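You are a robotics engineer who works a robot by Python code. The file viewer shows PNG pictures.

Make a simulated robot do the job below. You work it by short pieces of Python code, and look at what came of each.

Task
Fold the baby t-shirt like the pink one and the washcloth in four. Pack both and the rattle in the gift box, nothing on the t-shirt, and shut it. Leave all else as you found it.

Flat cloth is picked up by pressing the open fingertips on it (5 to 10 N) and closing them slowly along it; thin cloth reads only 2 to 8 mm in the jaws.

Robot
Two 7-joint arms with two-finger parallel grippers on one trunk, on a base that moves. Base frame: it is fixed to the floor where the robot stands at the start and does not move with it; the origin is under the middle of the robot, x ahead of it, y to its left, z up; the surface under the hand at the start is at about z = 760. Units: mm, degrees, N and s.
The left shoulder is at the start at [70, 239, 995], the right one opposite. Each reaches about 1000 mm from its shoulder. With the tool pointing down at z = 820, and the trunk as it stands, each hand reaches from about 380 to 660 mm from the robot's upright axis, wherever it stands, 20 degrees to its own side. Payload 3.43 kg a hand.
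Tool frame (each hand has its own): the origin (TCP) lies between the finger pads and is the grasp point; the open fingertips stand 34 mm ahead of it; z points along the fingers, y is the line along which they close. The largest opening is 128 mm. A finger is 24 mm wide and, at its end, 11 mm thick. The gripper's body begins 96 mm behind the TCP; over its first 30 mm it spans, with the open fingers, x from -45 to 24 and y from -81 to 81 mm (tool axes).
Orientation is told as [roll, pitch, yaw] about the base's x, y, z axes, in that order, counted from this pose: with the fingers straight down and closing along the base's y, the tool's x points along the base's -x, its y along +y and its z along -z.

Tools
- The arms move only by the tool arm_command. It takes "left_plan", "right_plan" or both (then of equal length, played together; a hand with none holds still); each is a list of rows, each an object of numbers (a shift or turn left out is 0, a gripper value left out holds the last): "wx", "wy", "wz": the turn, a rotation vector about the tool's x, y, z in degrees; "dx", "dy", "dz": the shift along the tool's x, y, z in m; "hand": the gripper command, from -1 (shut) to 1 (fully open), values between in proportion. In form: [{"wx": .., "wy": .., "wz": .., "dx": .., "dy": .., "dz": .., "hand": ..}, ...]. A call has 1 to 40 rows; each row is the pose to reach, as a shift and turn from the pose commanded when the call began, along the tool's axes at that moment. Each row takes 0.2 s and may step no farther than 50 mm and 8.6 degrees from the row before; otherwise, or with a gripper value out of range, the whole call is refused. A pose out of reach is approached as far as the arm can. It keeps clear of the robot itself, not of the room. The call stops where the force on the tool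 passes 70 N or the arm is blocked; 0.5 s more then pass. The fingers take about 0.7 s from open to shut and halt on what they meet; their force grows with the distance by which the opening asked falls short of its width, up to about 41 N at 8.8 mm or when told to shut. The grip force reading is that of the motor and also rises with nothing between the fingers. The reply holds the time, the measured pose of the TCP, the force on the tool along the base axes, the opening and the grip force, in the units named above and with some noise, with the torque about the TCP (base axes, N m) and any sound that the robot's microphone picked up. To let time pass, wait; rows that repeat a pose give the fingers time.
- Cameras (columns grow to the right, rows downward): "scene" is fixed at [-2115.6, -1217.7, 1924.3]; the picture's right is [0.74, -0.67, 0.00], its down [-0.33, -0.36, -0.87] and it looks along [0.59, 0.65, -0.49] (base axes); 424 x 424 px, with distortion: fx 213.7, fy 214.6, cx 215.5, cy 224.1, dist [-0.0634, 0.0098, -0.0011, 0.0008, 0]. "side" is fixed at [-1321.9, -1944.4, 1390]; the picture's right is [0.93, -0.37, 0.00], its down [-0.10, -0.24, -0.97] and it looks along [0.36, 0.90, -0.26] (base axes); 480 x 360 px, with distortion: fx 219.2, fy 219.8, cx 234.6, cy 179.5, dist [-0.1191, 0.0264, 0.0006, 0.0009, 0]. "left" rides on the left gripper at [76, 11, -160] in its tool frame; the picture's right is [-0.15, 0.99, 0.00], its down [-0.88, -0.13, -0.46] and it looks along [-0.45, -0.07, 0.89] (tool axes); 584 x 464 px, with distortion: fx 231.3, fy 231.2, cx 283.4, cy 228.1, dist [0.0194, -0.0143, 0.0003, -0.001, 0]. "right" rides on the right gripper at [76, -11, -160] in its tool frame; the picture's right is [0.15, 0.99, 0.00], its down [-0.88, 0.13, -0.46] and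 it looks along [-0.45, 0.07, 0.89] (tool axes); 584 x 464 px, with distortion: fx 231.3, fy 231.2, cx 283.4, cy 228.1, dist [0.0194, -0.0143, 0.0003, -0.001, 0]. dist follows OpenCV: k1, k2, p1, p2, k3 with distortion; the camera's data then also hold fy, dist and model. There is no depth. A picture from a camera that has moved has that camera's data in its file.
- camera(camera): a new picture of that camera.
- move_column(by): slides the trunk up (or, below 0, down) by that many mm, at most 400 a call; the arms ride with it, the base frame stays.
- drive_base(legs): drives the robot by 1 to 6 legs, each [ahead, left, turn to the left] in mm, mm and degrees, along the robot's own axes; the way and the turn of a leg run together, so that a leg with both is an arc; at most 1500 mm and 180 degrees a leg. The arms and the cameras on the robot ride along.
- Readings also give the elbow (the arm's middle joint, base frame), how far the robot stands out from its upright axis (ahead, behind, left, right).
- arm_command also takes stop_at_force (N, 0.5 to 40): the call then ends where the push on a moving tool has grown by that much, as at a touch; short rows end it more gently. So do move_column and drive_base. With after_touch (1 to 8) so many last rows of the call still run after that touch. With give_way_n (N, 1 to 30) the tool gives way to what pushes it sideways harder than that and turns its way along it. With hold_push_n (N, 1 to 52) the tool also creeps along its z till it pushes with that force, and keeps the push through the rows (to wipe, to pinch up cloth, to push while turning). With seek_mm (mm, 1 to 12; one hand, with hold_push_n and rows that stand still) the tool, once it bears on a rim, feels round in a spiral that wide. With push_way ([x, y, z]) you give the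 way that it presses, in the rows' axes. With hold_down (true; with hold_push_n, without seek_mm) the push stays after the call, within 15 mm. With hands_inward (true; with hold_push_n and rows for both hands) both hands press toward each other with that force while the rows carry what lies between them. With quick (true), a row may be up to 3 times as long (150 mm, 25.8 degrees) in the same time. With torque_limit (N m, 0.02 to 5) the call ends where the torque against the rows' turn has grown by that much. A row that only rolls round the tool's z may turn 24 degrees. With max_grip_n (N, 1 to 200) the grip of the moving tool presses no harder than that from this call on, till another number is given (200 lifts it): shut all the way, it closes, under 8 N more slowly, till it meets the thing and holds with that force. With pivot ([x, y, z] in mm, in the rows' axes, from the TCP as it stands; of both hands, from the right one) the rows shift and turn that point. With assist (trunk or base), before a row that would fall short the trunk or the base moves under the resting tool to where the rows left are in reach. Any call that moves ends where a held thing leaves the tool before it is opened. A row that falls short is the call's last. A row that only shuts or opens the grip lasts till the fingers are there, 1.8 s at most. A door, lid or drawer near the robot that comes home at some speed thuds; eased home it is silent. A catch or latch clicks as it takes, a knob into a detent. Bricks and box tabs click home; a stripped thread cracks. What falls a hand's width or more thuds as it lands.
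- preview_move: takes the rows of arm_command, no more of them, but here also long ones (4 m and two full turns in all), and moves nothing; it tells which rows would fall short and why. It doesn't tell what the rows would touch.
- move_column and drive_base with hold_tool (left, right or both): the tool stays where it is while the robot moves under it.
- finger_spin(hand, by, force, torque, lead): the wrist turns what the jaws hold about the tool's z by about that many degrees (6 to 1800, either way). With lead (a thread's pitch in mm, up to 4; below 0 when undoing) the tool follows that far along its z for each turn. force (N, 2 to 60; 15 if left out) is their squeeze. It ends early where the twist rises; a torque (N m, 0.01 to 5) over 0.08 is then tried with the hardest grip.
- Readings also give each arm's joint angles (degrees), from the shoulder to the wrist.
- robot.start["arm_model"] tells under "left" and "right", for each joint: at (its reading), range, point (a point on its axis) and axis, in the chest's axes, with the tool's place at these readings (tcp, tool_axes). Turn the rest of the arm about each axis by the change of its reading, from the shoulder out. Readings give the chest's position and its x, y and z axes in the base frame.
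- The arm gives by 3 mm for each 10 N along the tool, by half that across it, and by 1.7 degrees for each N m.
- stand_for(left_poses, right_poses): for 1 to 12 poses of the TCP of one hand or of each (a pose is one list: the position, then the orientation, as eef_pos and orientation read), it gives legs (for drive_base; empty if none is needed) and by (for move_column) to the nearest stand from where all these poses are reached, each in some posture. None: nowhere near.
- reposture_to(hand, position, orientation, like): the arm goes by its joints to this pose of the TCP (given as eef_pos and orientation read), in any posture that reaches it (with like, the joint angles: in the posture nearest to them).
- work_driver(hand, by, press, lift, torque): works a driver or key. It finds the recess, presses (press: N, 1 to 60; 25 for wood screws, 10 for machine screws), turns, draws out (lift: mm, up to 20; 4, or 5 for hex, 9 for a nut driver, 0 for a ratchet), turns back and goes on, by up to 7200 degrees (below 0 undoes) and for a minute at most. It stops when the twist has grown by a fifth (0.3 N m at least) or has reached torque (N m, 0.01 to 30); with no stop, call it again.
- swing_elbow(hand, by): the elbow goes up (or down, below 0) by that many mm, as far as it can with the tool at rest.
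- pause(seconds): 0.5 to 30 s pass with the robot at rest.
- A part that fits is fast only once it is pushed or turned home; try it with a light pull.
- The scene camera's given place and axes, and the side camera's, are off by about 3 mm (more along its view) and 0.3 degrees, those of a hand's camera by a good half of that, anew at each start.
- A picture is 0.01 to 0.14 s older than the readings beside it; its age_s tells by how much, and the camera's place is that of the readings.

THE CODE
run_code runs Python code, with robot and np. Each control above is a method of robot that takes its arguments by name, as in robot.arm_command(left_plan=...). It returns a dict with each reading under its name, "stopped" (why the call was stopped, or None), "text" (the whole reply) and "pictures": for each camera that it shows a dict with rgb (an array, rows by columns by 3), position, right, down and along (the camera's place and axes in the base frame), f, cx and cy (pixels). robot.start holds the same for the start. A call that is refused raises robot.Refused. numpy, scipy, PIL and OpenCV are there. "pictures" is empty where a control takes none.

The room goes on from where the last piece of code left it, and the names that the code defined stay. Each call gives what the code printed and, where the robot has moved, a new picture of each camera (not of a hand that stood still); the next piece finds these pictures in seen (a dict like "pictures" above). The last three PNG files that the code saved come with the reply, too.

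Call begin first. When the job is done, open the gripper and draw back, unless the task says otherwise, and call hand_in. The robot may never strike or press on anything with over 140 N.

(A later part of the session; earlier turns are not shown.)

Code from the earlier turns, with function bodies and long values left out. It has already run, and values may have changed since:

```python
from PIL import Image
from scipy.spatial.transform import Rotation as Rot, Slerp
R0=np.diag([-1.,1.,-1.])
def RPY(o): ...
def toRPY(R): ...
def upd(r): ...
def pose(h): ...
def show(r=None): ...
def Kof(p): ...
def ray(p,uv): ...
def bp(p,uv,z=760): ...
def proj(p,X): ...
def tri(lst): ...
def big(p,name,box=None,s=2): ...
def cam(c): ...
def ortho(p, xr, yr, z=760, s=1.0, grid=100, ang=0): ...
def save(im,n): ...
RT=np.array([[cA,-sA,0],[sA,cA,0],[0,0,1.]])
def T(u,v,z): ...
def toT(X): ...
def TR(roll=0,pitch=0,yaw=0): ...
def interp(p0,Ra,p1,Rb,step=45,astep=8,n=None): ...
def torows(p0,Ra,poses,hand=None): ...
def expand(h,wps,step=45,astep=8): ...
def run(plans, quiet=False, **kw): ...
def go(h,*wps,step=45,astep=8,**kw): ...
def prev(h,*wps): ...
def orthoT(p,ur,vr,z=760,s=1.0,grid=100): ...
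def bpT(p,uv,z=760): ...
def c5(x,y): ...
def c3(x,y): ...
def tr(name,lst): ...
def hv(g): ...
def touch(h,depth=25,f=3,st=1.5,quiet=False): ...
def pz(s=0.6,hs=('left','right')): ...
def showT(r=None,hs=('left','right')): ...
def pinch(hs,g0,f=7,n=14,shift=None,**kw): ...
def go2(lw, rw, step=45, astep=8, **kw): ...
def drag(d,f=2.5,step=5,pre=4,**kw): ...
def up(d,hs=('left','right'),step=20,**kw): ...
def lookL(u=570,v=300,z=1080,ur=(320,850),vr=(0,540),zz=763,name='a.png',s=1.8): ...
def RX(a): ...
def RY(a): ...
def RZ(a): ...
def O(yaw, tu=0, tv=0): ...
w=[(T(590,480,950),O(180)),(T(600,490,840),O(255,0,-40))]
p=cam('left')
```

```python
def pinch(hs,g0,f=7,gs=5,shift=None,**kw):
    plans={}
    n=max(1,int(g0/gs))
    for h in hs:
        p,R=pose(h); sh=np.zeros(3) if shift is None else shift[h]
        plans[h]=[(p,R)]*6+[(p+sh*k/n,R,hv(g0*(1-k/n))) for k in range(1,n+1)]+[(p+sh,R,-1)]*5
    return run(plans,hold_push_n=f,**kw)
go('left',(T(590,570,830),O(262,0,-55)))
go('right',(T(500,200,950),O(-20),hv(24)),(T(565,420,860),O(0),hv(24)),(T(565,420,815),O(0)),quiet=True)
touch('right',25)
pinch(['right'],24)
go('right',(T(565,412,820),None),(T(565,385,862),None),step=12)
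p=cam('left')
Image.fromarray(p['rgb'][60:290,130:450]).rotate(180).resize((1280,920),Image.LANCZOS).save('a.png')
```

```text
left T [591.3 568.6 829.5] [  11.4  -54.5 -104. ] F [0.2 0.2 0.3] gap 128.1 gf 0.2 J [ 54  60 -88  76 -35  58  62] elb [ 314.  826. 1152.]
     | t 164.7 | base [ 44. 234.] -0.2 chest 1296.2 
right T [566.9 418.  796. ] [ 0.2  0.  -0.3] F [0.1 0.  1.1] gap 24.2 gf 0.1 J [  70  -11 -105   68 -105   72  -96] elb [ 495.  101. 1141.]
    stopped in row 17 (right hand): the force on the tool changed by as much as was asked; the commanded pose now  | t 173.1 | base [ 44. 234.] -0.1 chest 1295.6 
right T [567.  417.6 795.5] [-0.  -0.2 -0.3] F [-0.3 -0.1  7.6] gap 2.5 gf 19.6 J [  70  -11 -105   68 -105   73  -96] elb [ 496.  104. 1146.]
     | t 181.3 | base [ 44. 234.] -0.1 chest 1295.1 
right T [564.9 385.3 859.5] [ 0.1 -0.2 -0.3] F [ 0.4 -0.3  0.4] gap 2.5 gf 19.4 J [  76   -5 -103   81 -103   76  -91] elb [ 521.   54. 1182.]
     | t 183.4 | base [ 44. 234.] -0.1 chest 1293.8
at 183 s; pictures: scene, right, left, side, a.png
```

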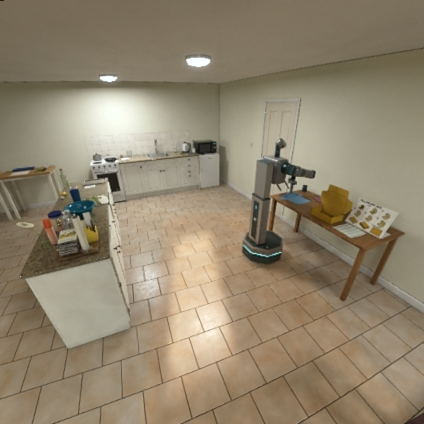

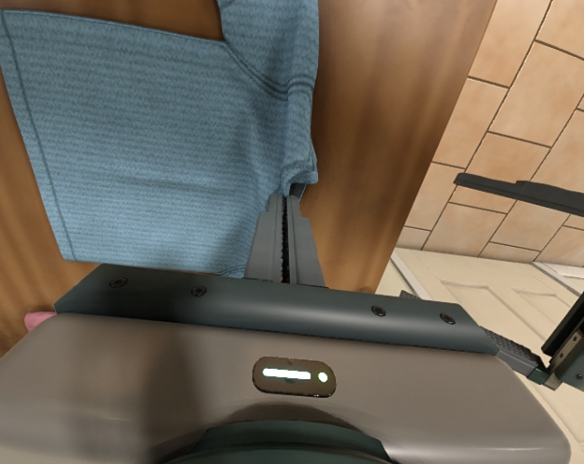

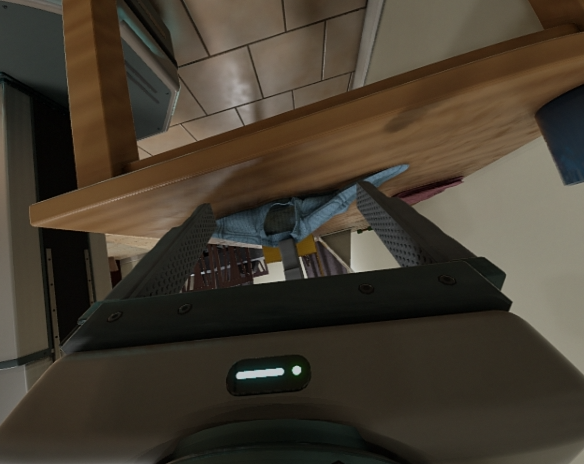

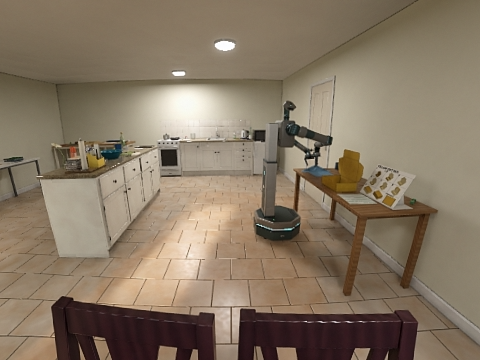

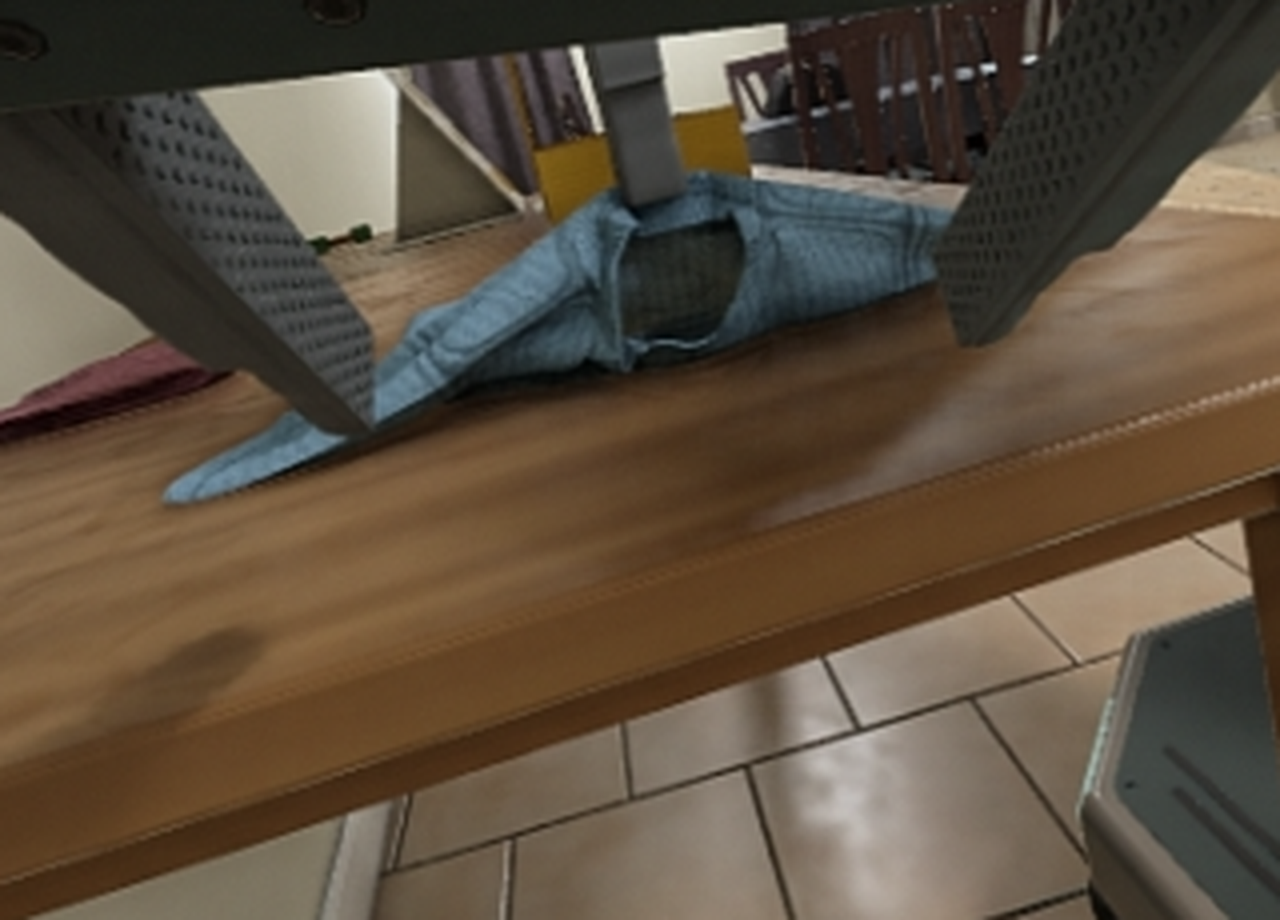

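```python
go('left',(T(578,470,835),O(265,0,-62)),step=25)
p=cam('left')
Image.fromarray(p['rgb'][90:290,150:420]).rotate(180).resize((1350,1000),Image.LANCZOS).save('a.png')
big(cam('right'),'b.png',(180,60,400,290),4)
```

```text
left T [577.9 469.8 833.7] [   9.1  -61.4 -100.6] F [-0.5  0.2 -0.1] gap 128.1 gf 0.1 J [ 51  56 -87  85 -33  49  68] elb [ 321.  808. 1127.]
     | t 185.0 | base [ 44. 234.] -0.1 chest 1293.8
at 185 s; pictures: scene, left, side, a.png, b.png
```

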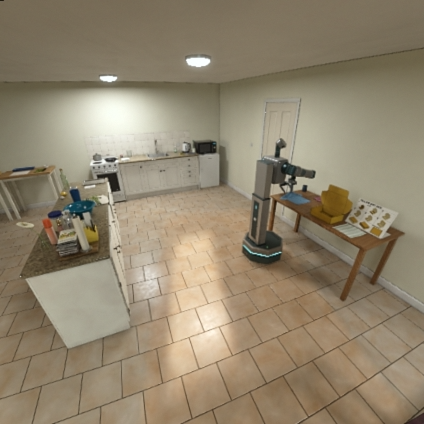

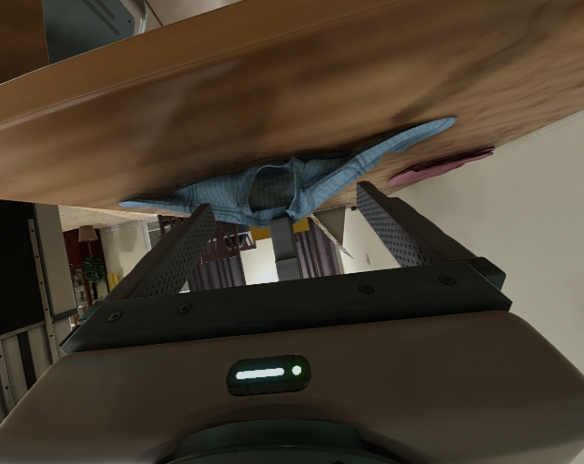

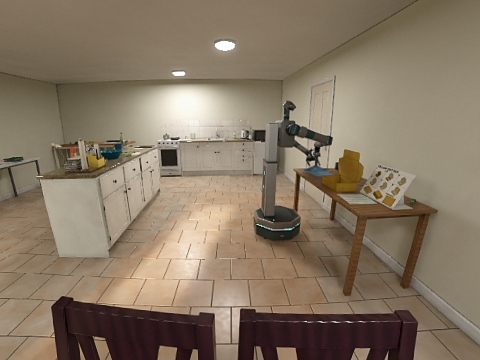

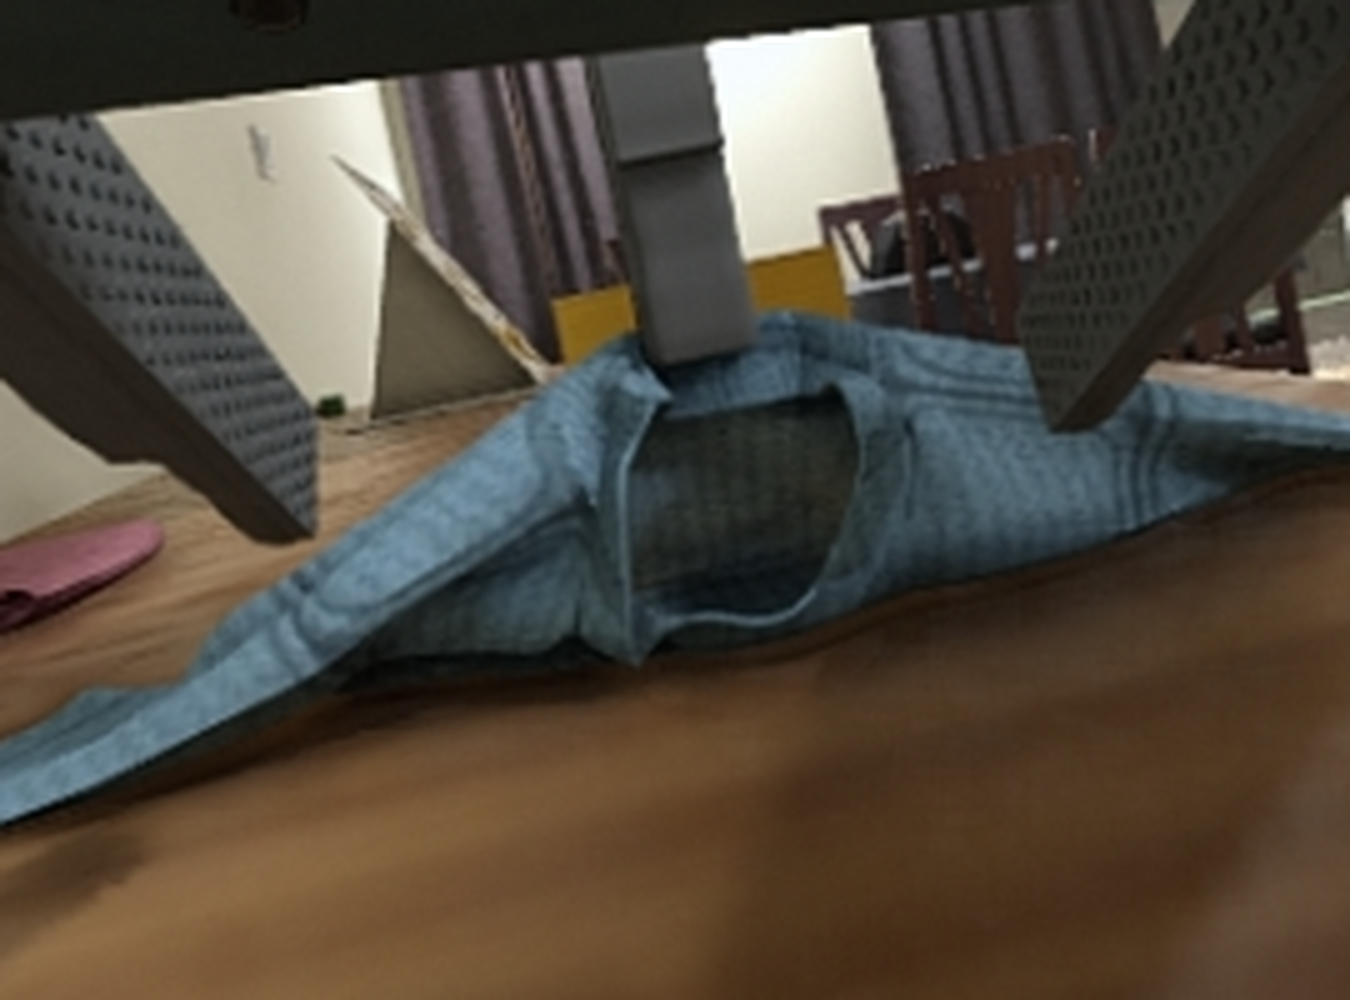

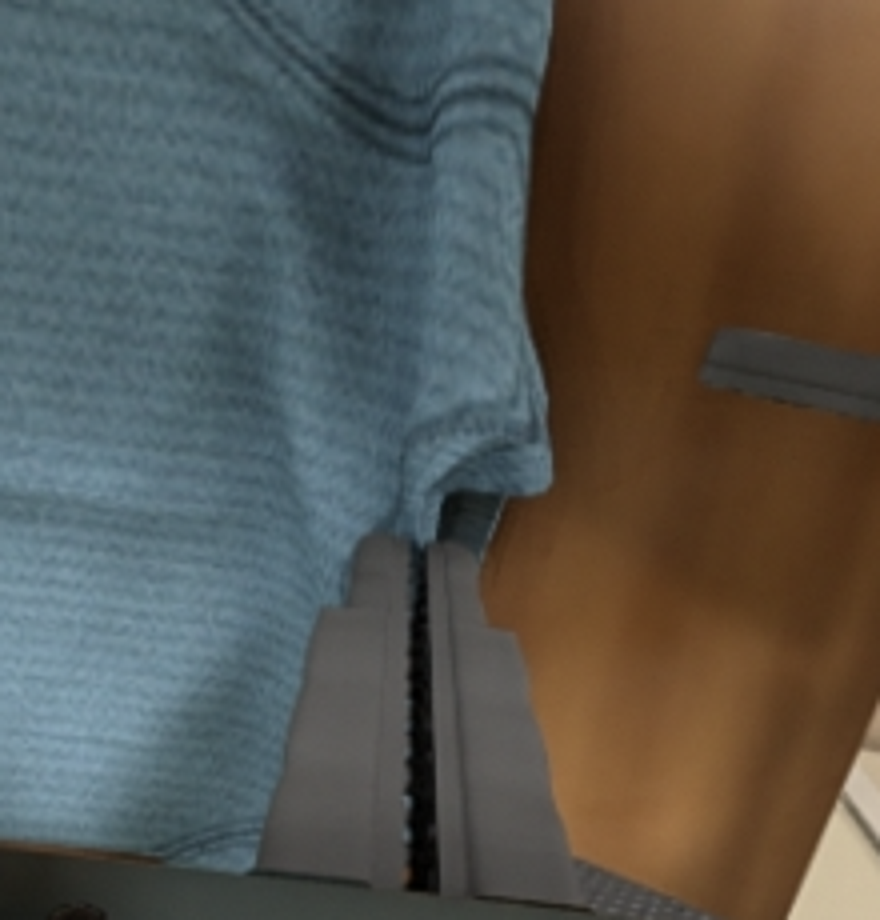

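```python
go('left',(T(590,580,900),O(250,0,-40)),(T(600,620,1000),O(180)),quiet=True)
go('right',(T(565,415,830),None),(T(565,440,805),None),(T(565,452,799),None),step=10)
p,R=pose('right')
run({'right':[(p,R,hv(g)) for g in (12,24,30)]+[(p+[0,0,10],R,hv(30)),(p+[0,0,40],R,hv(30))]},quiet=True)
go('right',(T(480,200,950),O(-30)),(T(480,0,1000),O(-90)),quiet=True)
pL=lookL(v=350)
```

```text
right T [563.5 452.4 799.7] [ 0.3 -0.1 -0.3] F [-0.2 -0.4 -0.2] gap 2.5 gf 19.1 J [  70  -15 -105   63 -104   73  -97] elb [ 488.  132. 1144.]
     | t 191.3 | base [ 44. 234.] -0.1 chest 1291.3
at 206 s; pictures: scene, right, left, side, a.png
```

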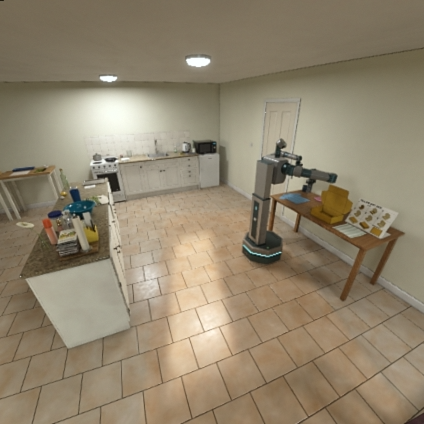

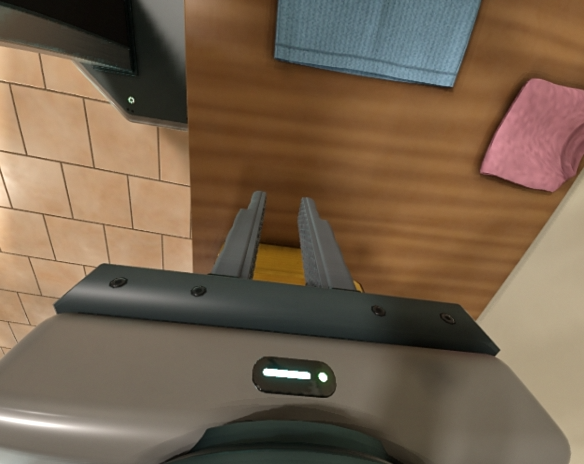

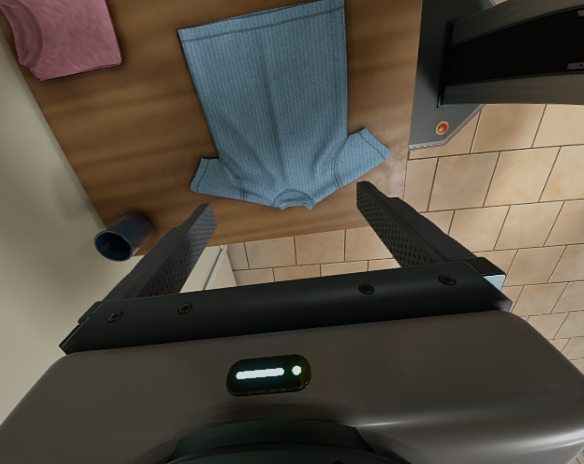

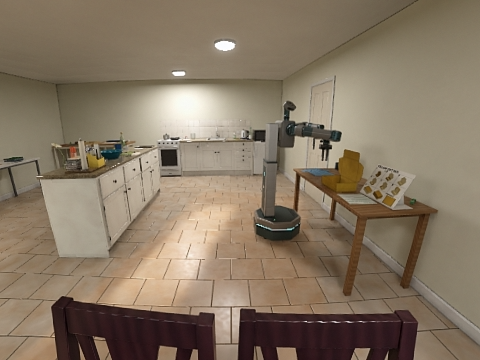

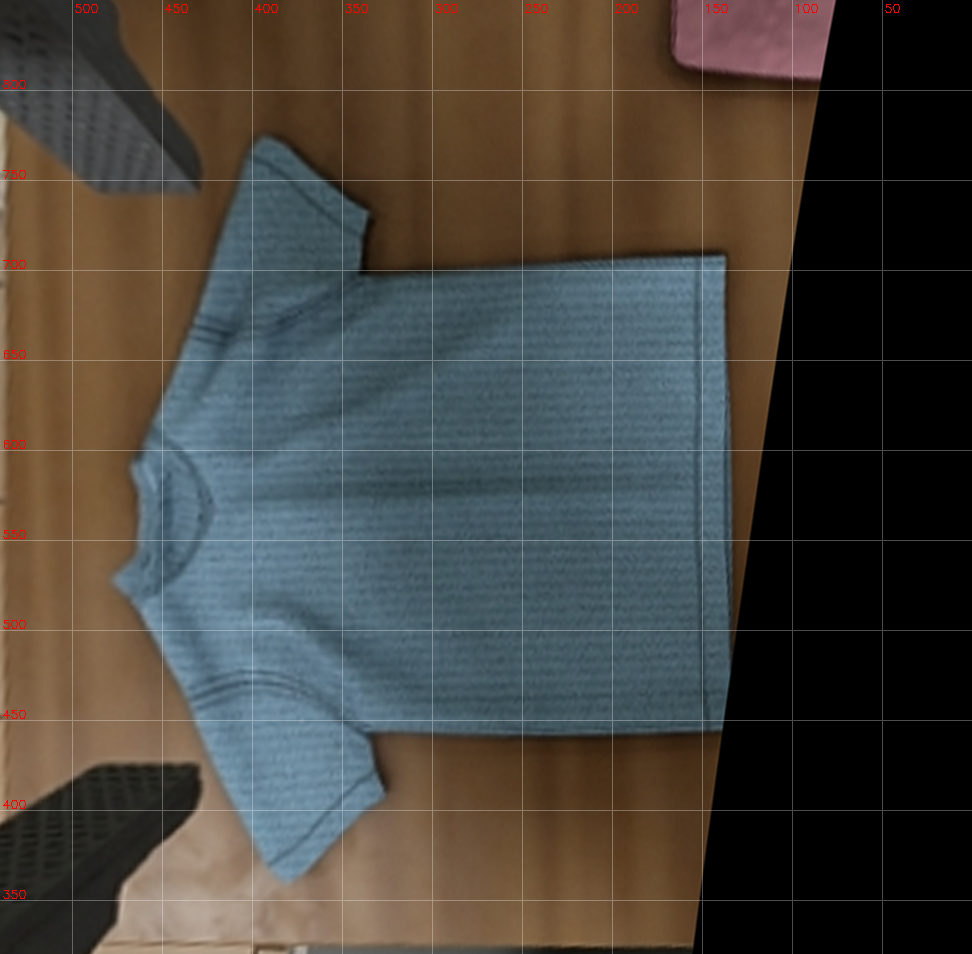

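```python
go('left',(T(684,404,880),O(180),hv(32)),(T(684,404,812),None),quiet=True)
go('right',(T(445,200,950),O(-20),hv(32)),(T(448,405,860),O(0)),(T(448,405,812),None),quiet=True)
touch('left',22); touch('right',22)
pinch(['left','right'],32)
```

```text
left T [682.4 404.4 796.1] [  0.2   0.4 179.8] F [1.5 0.5 1.7] gap 32.1 gf 0.1 J [  71   29 -100   81 -105   68   57] elb [ 482.  646. 1166.]
    stopped in row 14 (left hand): the force on the tool changed by as much as was asked; the commanded pose now l | t 216.6 | base [ 44. 234.] -0.1 chest 1297.3 
right T [448.1 406.9 797.7] [-0.2  0.  -0.2] F [-0.6  0.1  0.7] gap 31.5 gf 0.0 J [  68   -8 -109   90 -112   76  -75] elb [ 495.   82. 1133.]
    stopped in row 13 (right hand): the force on the tool changed by as much as was asked; the commanded pose now  | t 219.6 | base [ 44. 234.] -0.1 chest 1297.3 
left T [682.1 404.1 795.7] [  0.4   0.6 179.8] F [-0.2 -0.3  7. ] gap 3.4 gf 41.1 J [  71   29 -100   81 -105   68   57] elb [ 485.  647. 1164.]
right T [447.4 407.  797. ] [-0.2 -0.1 -0.3] F [-1.3 -0.4  6.6] gap 3.0 gf 41.0 J [  68   -9 -109   90 -112   76  -75] elb [ 493.   88. 1133.]
     | t 223.6 | base [ 44. 234.] -0.1 chest 1296.5
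at 224 s; pictures: scene, right, left, side
```

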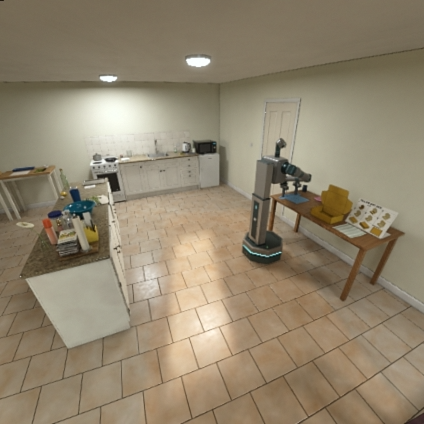

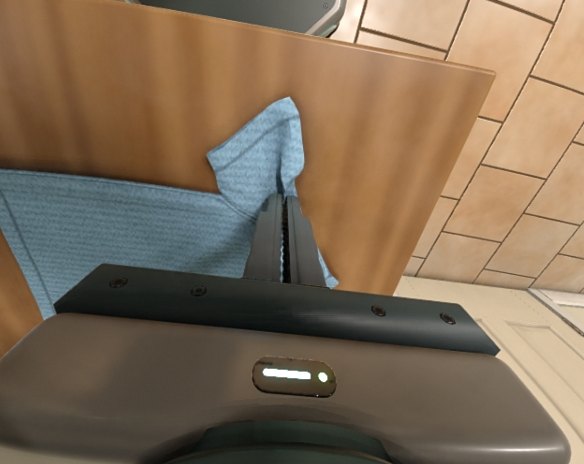

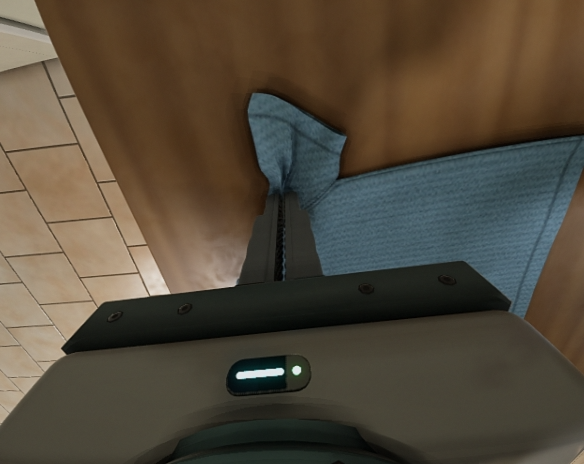

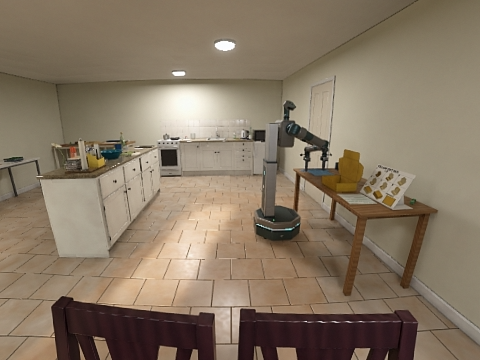

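```python
go2([(T(685,400,830),),(T(686,380,950),),(T(686,400,1050),),(T(686,440,1105),)],[(T(446,402,830),),(T(445,380,950),),(T(445,400,1050),),(T(445,440,1105),)],step=20)
pz(1.0)
def ext(name='a.png'):
    a=cam('scene')['rgb'][160:240,262:352]; b=cam('side')['rgb'][115:205,280:370]
    a=np.array(Image.fromarray(a).resize((720,640),Image.BICUBIC)); b=np.array(Image.fromarray(b).resize((640,640),Image.BICUBIC))
    save(np.hstack([a,b]),name)
ext()
```

```text
left T [ 688.8  436.3 1102. ] [ -0.2   0.2 179.8] F [-0.5 -0.6  0.1] gap 3.4 gf 41.4 J [ 94  37 -90  94 -87  92  58] elb [ 475.  699. 1328.]
right T [ 445.9  439.6 1102.2] [-0.3 -0.1 -0.3] F [ 1.2 -0.8 -0.7] gap 3.0 gf 41.0 J [ 93 -12 -86  98 -87  93 -70] elb [ 520.  113. 1318.]
     | t 228.7 | base [ 44. 234.] -0.1 chest 1298.1 
left T [ 688.6  436.3 1101.9] [ -0.2   0.2 179.8] F [-0.5 -1.3  0.2] gap 3.4 gf 41.5 J [ 94  37 -90  94 -87  92  58] elb [ 475.  699. 1328.]
right T [ 445.4  439.6 1102.1] [-0.3 -0.1 -0.3] F [-0.   0.7  0. ] gap 3.0 gf 41.1 J [ 93 -12 -86  98 -87  93 -70] elb [ 520.  113. 1318.]
     | t 229.8 | base [ 44. 234.] -0.1 chest 1298.1
at 230 s; pictures: scene, right, left, side, a.png
```

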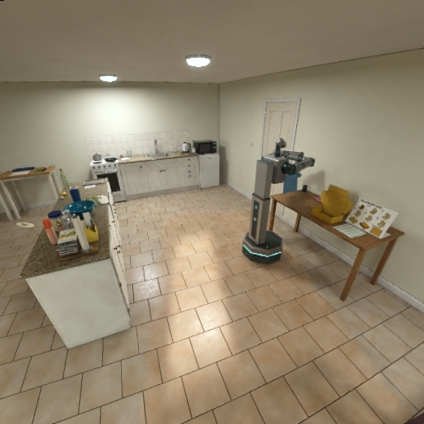

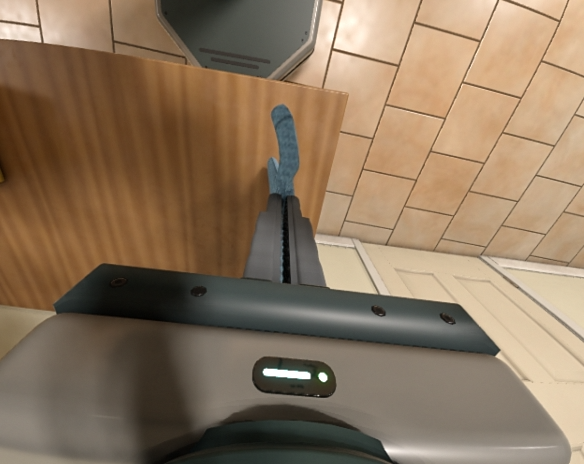

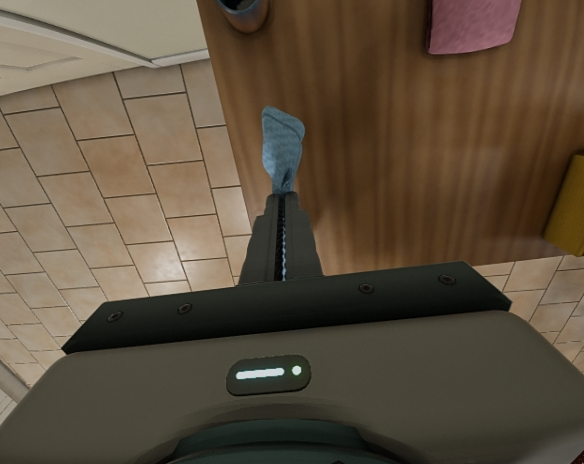

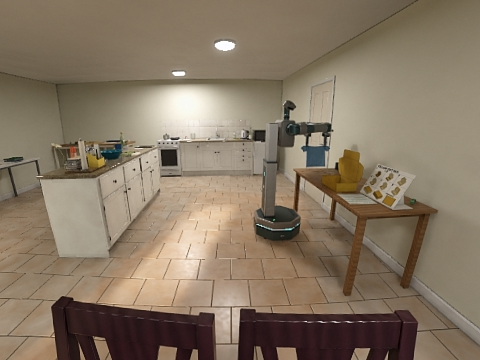

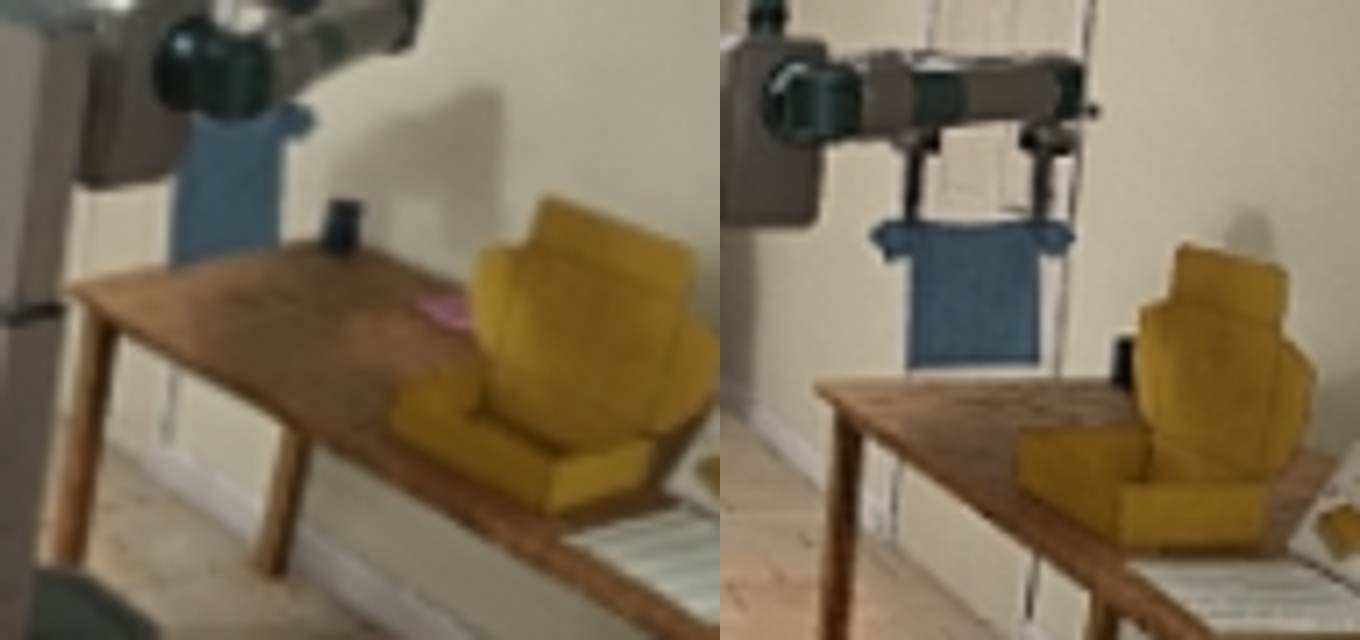

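```python
path=[(490,1100),(475,1075),(430,1040),(330,945),(230,850),(180,815),(160,801)]
go2([(T(682,v,z),) for v,z in path],[(T(440,v,z),) for v,z in path],step=15)
ext()
```

```text
left T [681.2 159.1 803.2] [  0.    0.5 179.8] F [0.4 1.1 1.1] gap 3.4 gf 40.6 J [  70    0  -99   61 -104   73   65] elb [ 513.  436. 1147.]
right T [439.  159.7 800.4] [-0.2 -0.1 -0.3] F [-0.3  0.2  0. ] gap 3.0 gf 41.3 J [  71   24 -114  120 -122   73  -75] elb [ 488. -152. 1153.]
     | t 238.4 | base [ 44. 234.] -0.2 chest 1296.5
at 238 s; pictures: scene, right, left, side, a.png
```

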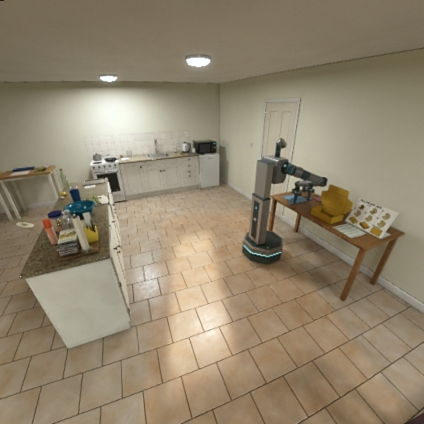

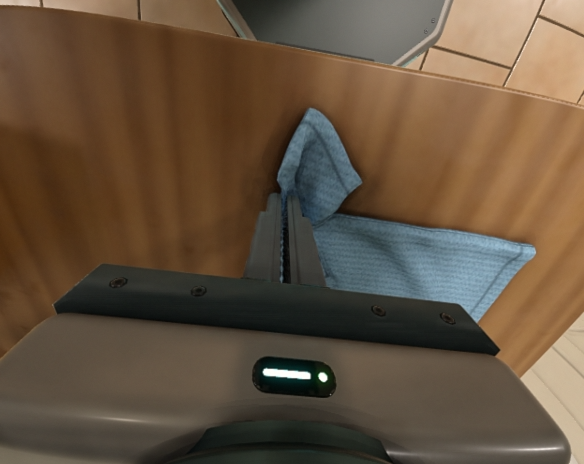

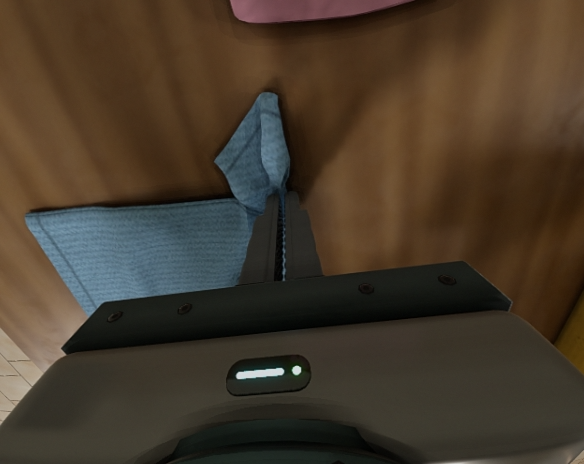

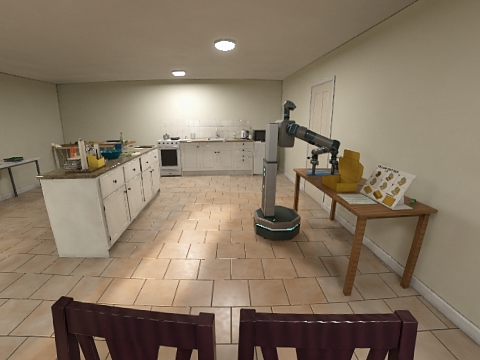

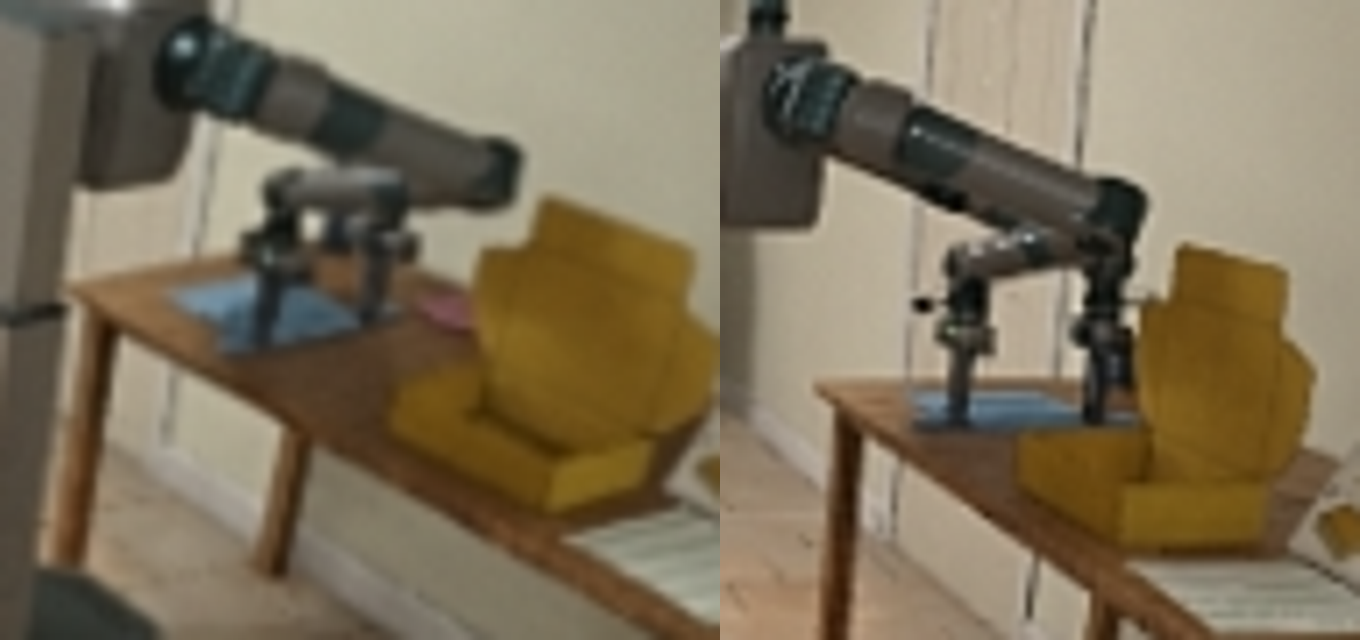

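```python
pl={}
for h in ('left','right'):
    p,R=pose(h); p=p.copy(); p[2]=802
    pl[h]=[(p+T(0,-g/2,0),R,hv(g)) for g in (12,24,36,48)]+[(p+T(0,-24-8*k,0),R,hv(48)) for k in range(1,6)]+[(p+T(0,-70,20),R,hv(48)),(p+T(0,-70,60),R,hv(48))]
run(pl)
go('right',(T(480,0,1000),O(-90)),quiet=True)
pL=lookL(v=260)
```

```text
left T [682.1  89.8 860.7] [ -0.2   0.3 179.7] F [0.1 0.3 0.4] gap 47.4 gf 0.1 J [  74   -8  -97   55 -101   78   66] elb [ 512.  376. 1179.]
right T [439.8  89.8 862. ] [-0.1  0.  -0.3] F [-0.2  0.2  0.5] gap 47.9 gf 0.1 J [  78   35 -114  130 -118   74  -79] elb [ 467. -228. 1206.]
     | t 242.1 | base [ 44. 234.] -0.1 chest 1296.8
at 248 s; pictures: scene, right, left, side, a.png
```

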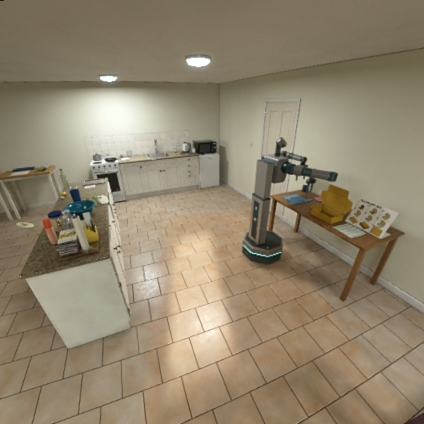

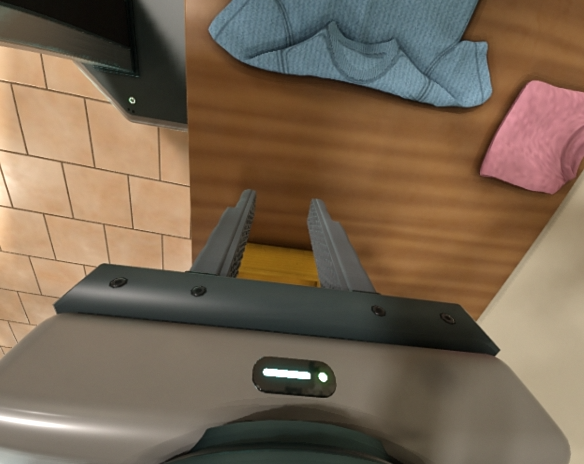

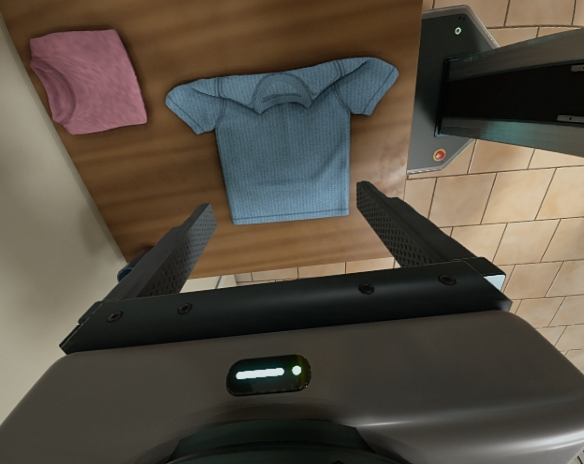

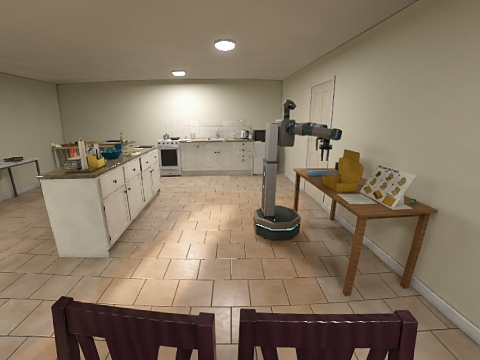

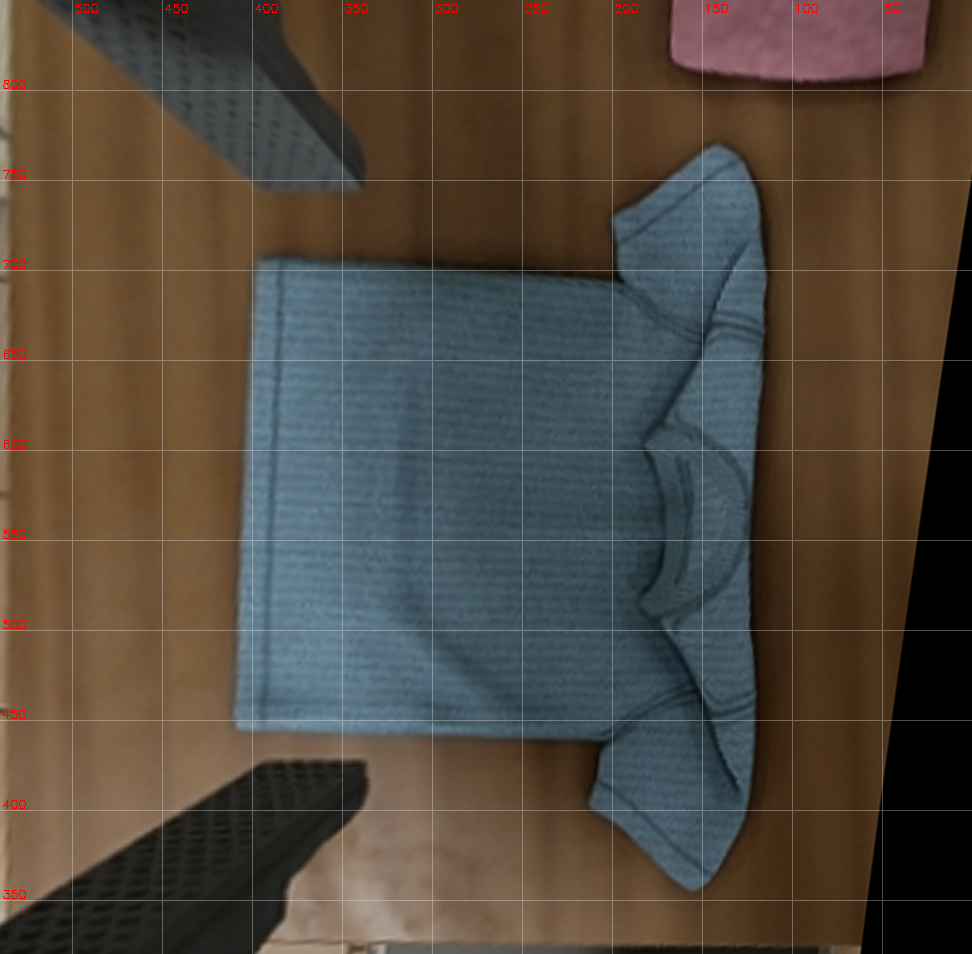

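```python
go('left',(T(575,392,880),O(180),-1),(T(575,392,812),None),quiet=True)
touch('left',22)
p,R=pose('left'); run({'left':[(p,R)]*6},hold_push_n=6,hold_down=True)
go('right',(T(540,150,900),O(0),-1),(T(558,205,830),None),(T(558,205,812),None),quiet=True)
touch('right',22)
p,R=pose('right')
go('right',(p+T(0,0,1.0),None),(p+T(0,-50,1.0),None),(p+T(0,-110,2),None),step=6)
```

```text
left T [574.8 391.6 795.7] [ -0.2   0.  179.6] F [0.1 0.3 1.3] gap 0.0 gf 32.3 J [  66   34 -100  102 -115   72   73] elb [ 449.  689. 1149.]
    stopped in row 14 (left hand): the force on the tool changed by as much as was asked; the commanded pose now l | t 255.7 | base [ 44. 234.] -0.1 chest 1307.2 
left T [575.5 391.5 797.8] [-2.000e-01  1.000e-01  1.796e+02] F [-0.1  0.4  5.6] gap 0.0 gf 32.1 J [  66   34 -100  102 -115   72   73] elb [ 449.  689. 1149.]
     | t 257.1 | base [ 44. 234.] -0.1 chest 1305.9 
right T [558.1 203.7 796.7] [-0.1  0.2  0. ] F [0.9 0.6 1. ] gap 0.0 gf 31.1 J [  71   17 -108   96 -112   69  -94] elb [ 505. -104. 1166.]
    stopped in row 14 (right hand): the force on the tool changed by as much as was asked; the commanded pose now  | t 265.1 | base [ 44. 234.] -0.1 chest 1308.1 
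right T [558.9  93.3 799.2] [0.  0.2 0. ] F [ 0.4 -0.1 -0.1] gap 0.0 gf 30.9 J [  73   31 -110  103 -113   67 -100] elb [ 473. -200. 1181.]
     | t 269.8 | base [ 44. 234.] -0.1 chest 1309.2
at 270 s; pictures: scene, right, left, side
```

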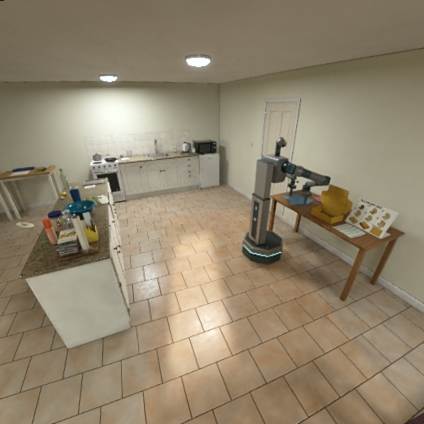

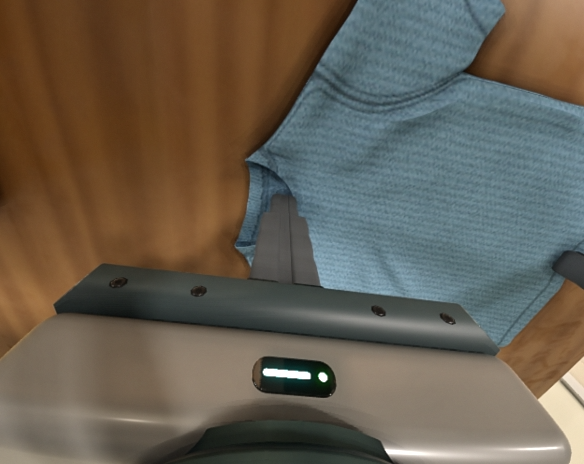

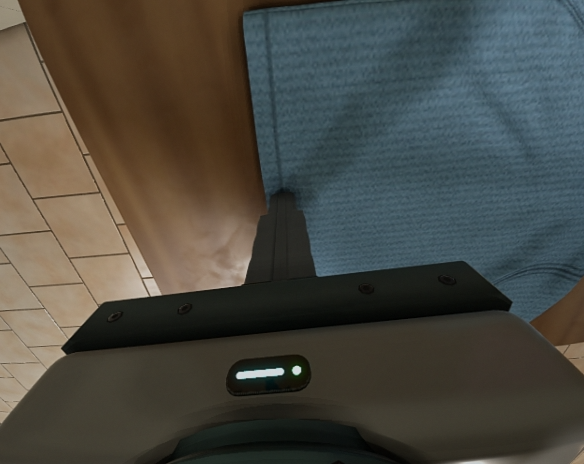

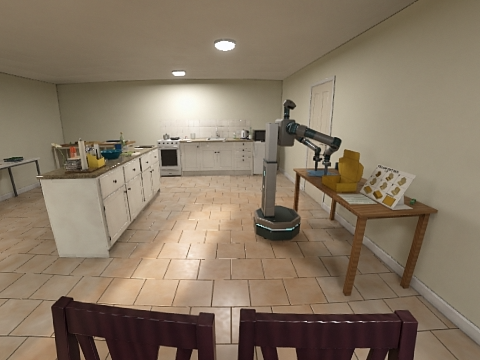

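```python
np.set_printoptions(suppress=True)
p,R=pose('right')
go('right',(p+T(0,-50,-0.5),None),step=6,quiet=True)
up(50,quiet=True)
go('right',(T(480,0,1000),O(-90)),quiet=True)
pL=lookL(v=260)
```

```text
at 279 s; pictures: scene, right, left, side, a.png
```

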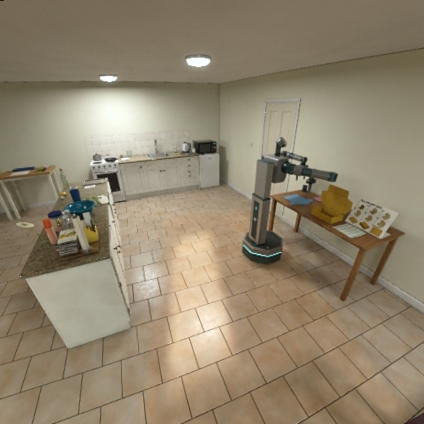

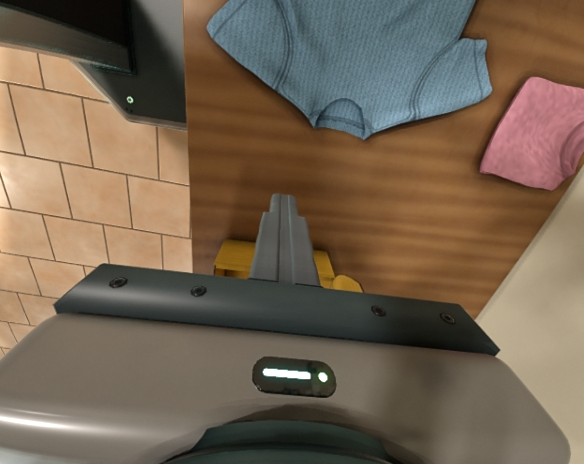

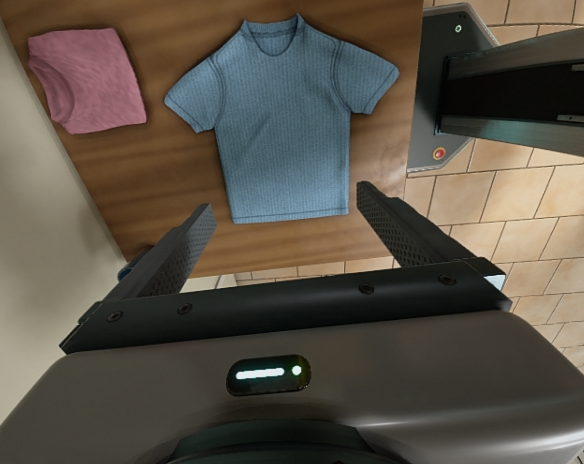

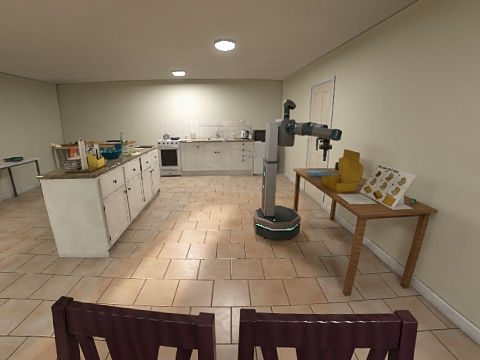

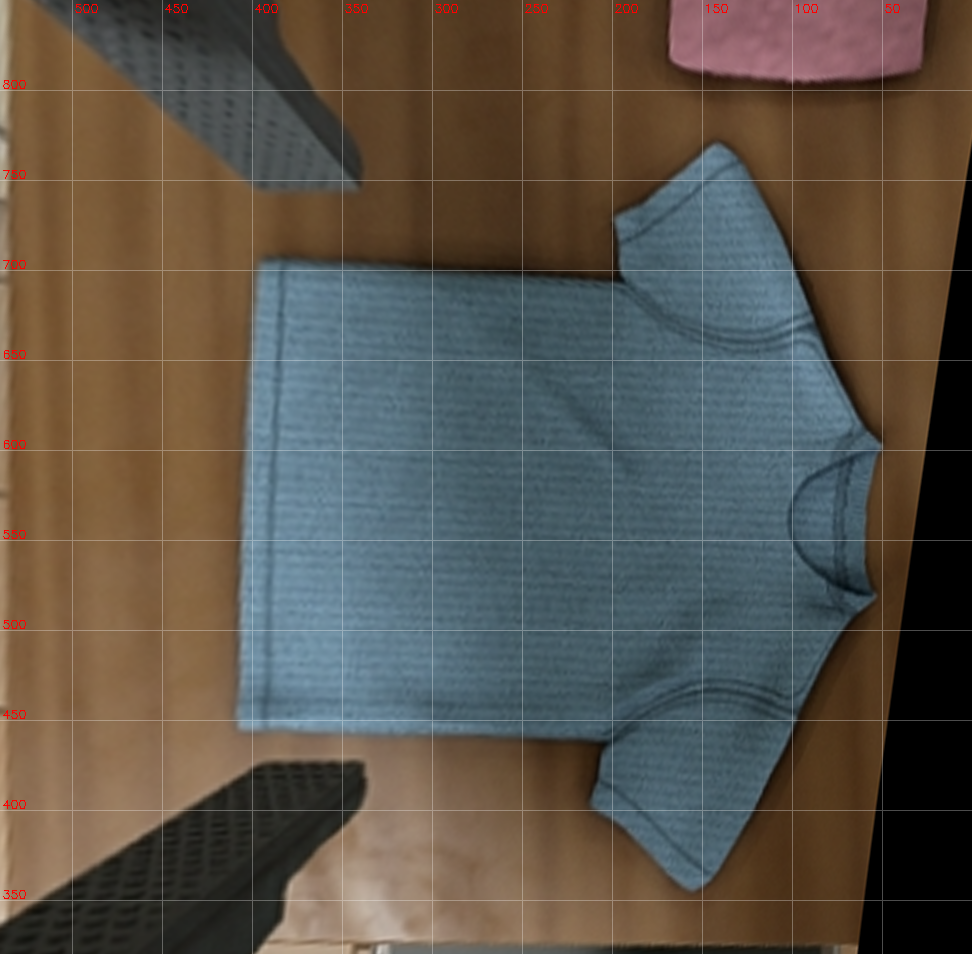

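```python
go('right',(T(560,60,900),O(-90),1),(T(560,40,830),O(-90),1),quiet=True)
p=cam('right'); save(orthoT(p,(470,650),(20,200),z=763,s=5,grid=0),'a.png')
go('right',(T(570,100,900),O(-20),1),(T(600,90,830),O(0,15,0),1),quiet=True)
p=cam('right'); big(p,'b.png',(150,60,420,270),4.5)
```

```text
at 285 s; pictures: scene, right, side, a.png, b.png
```

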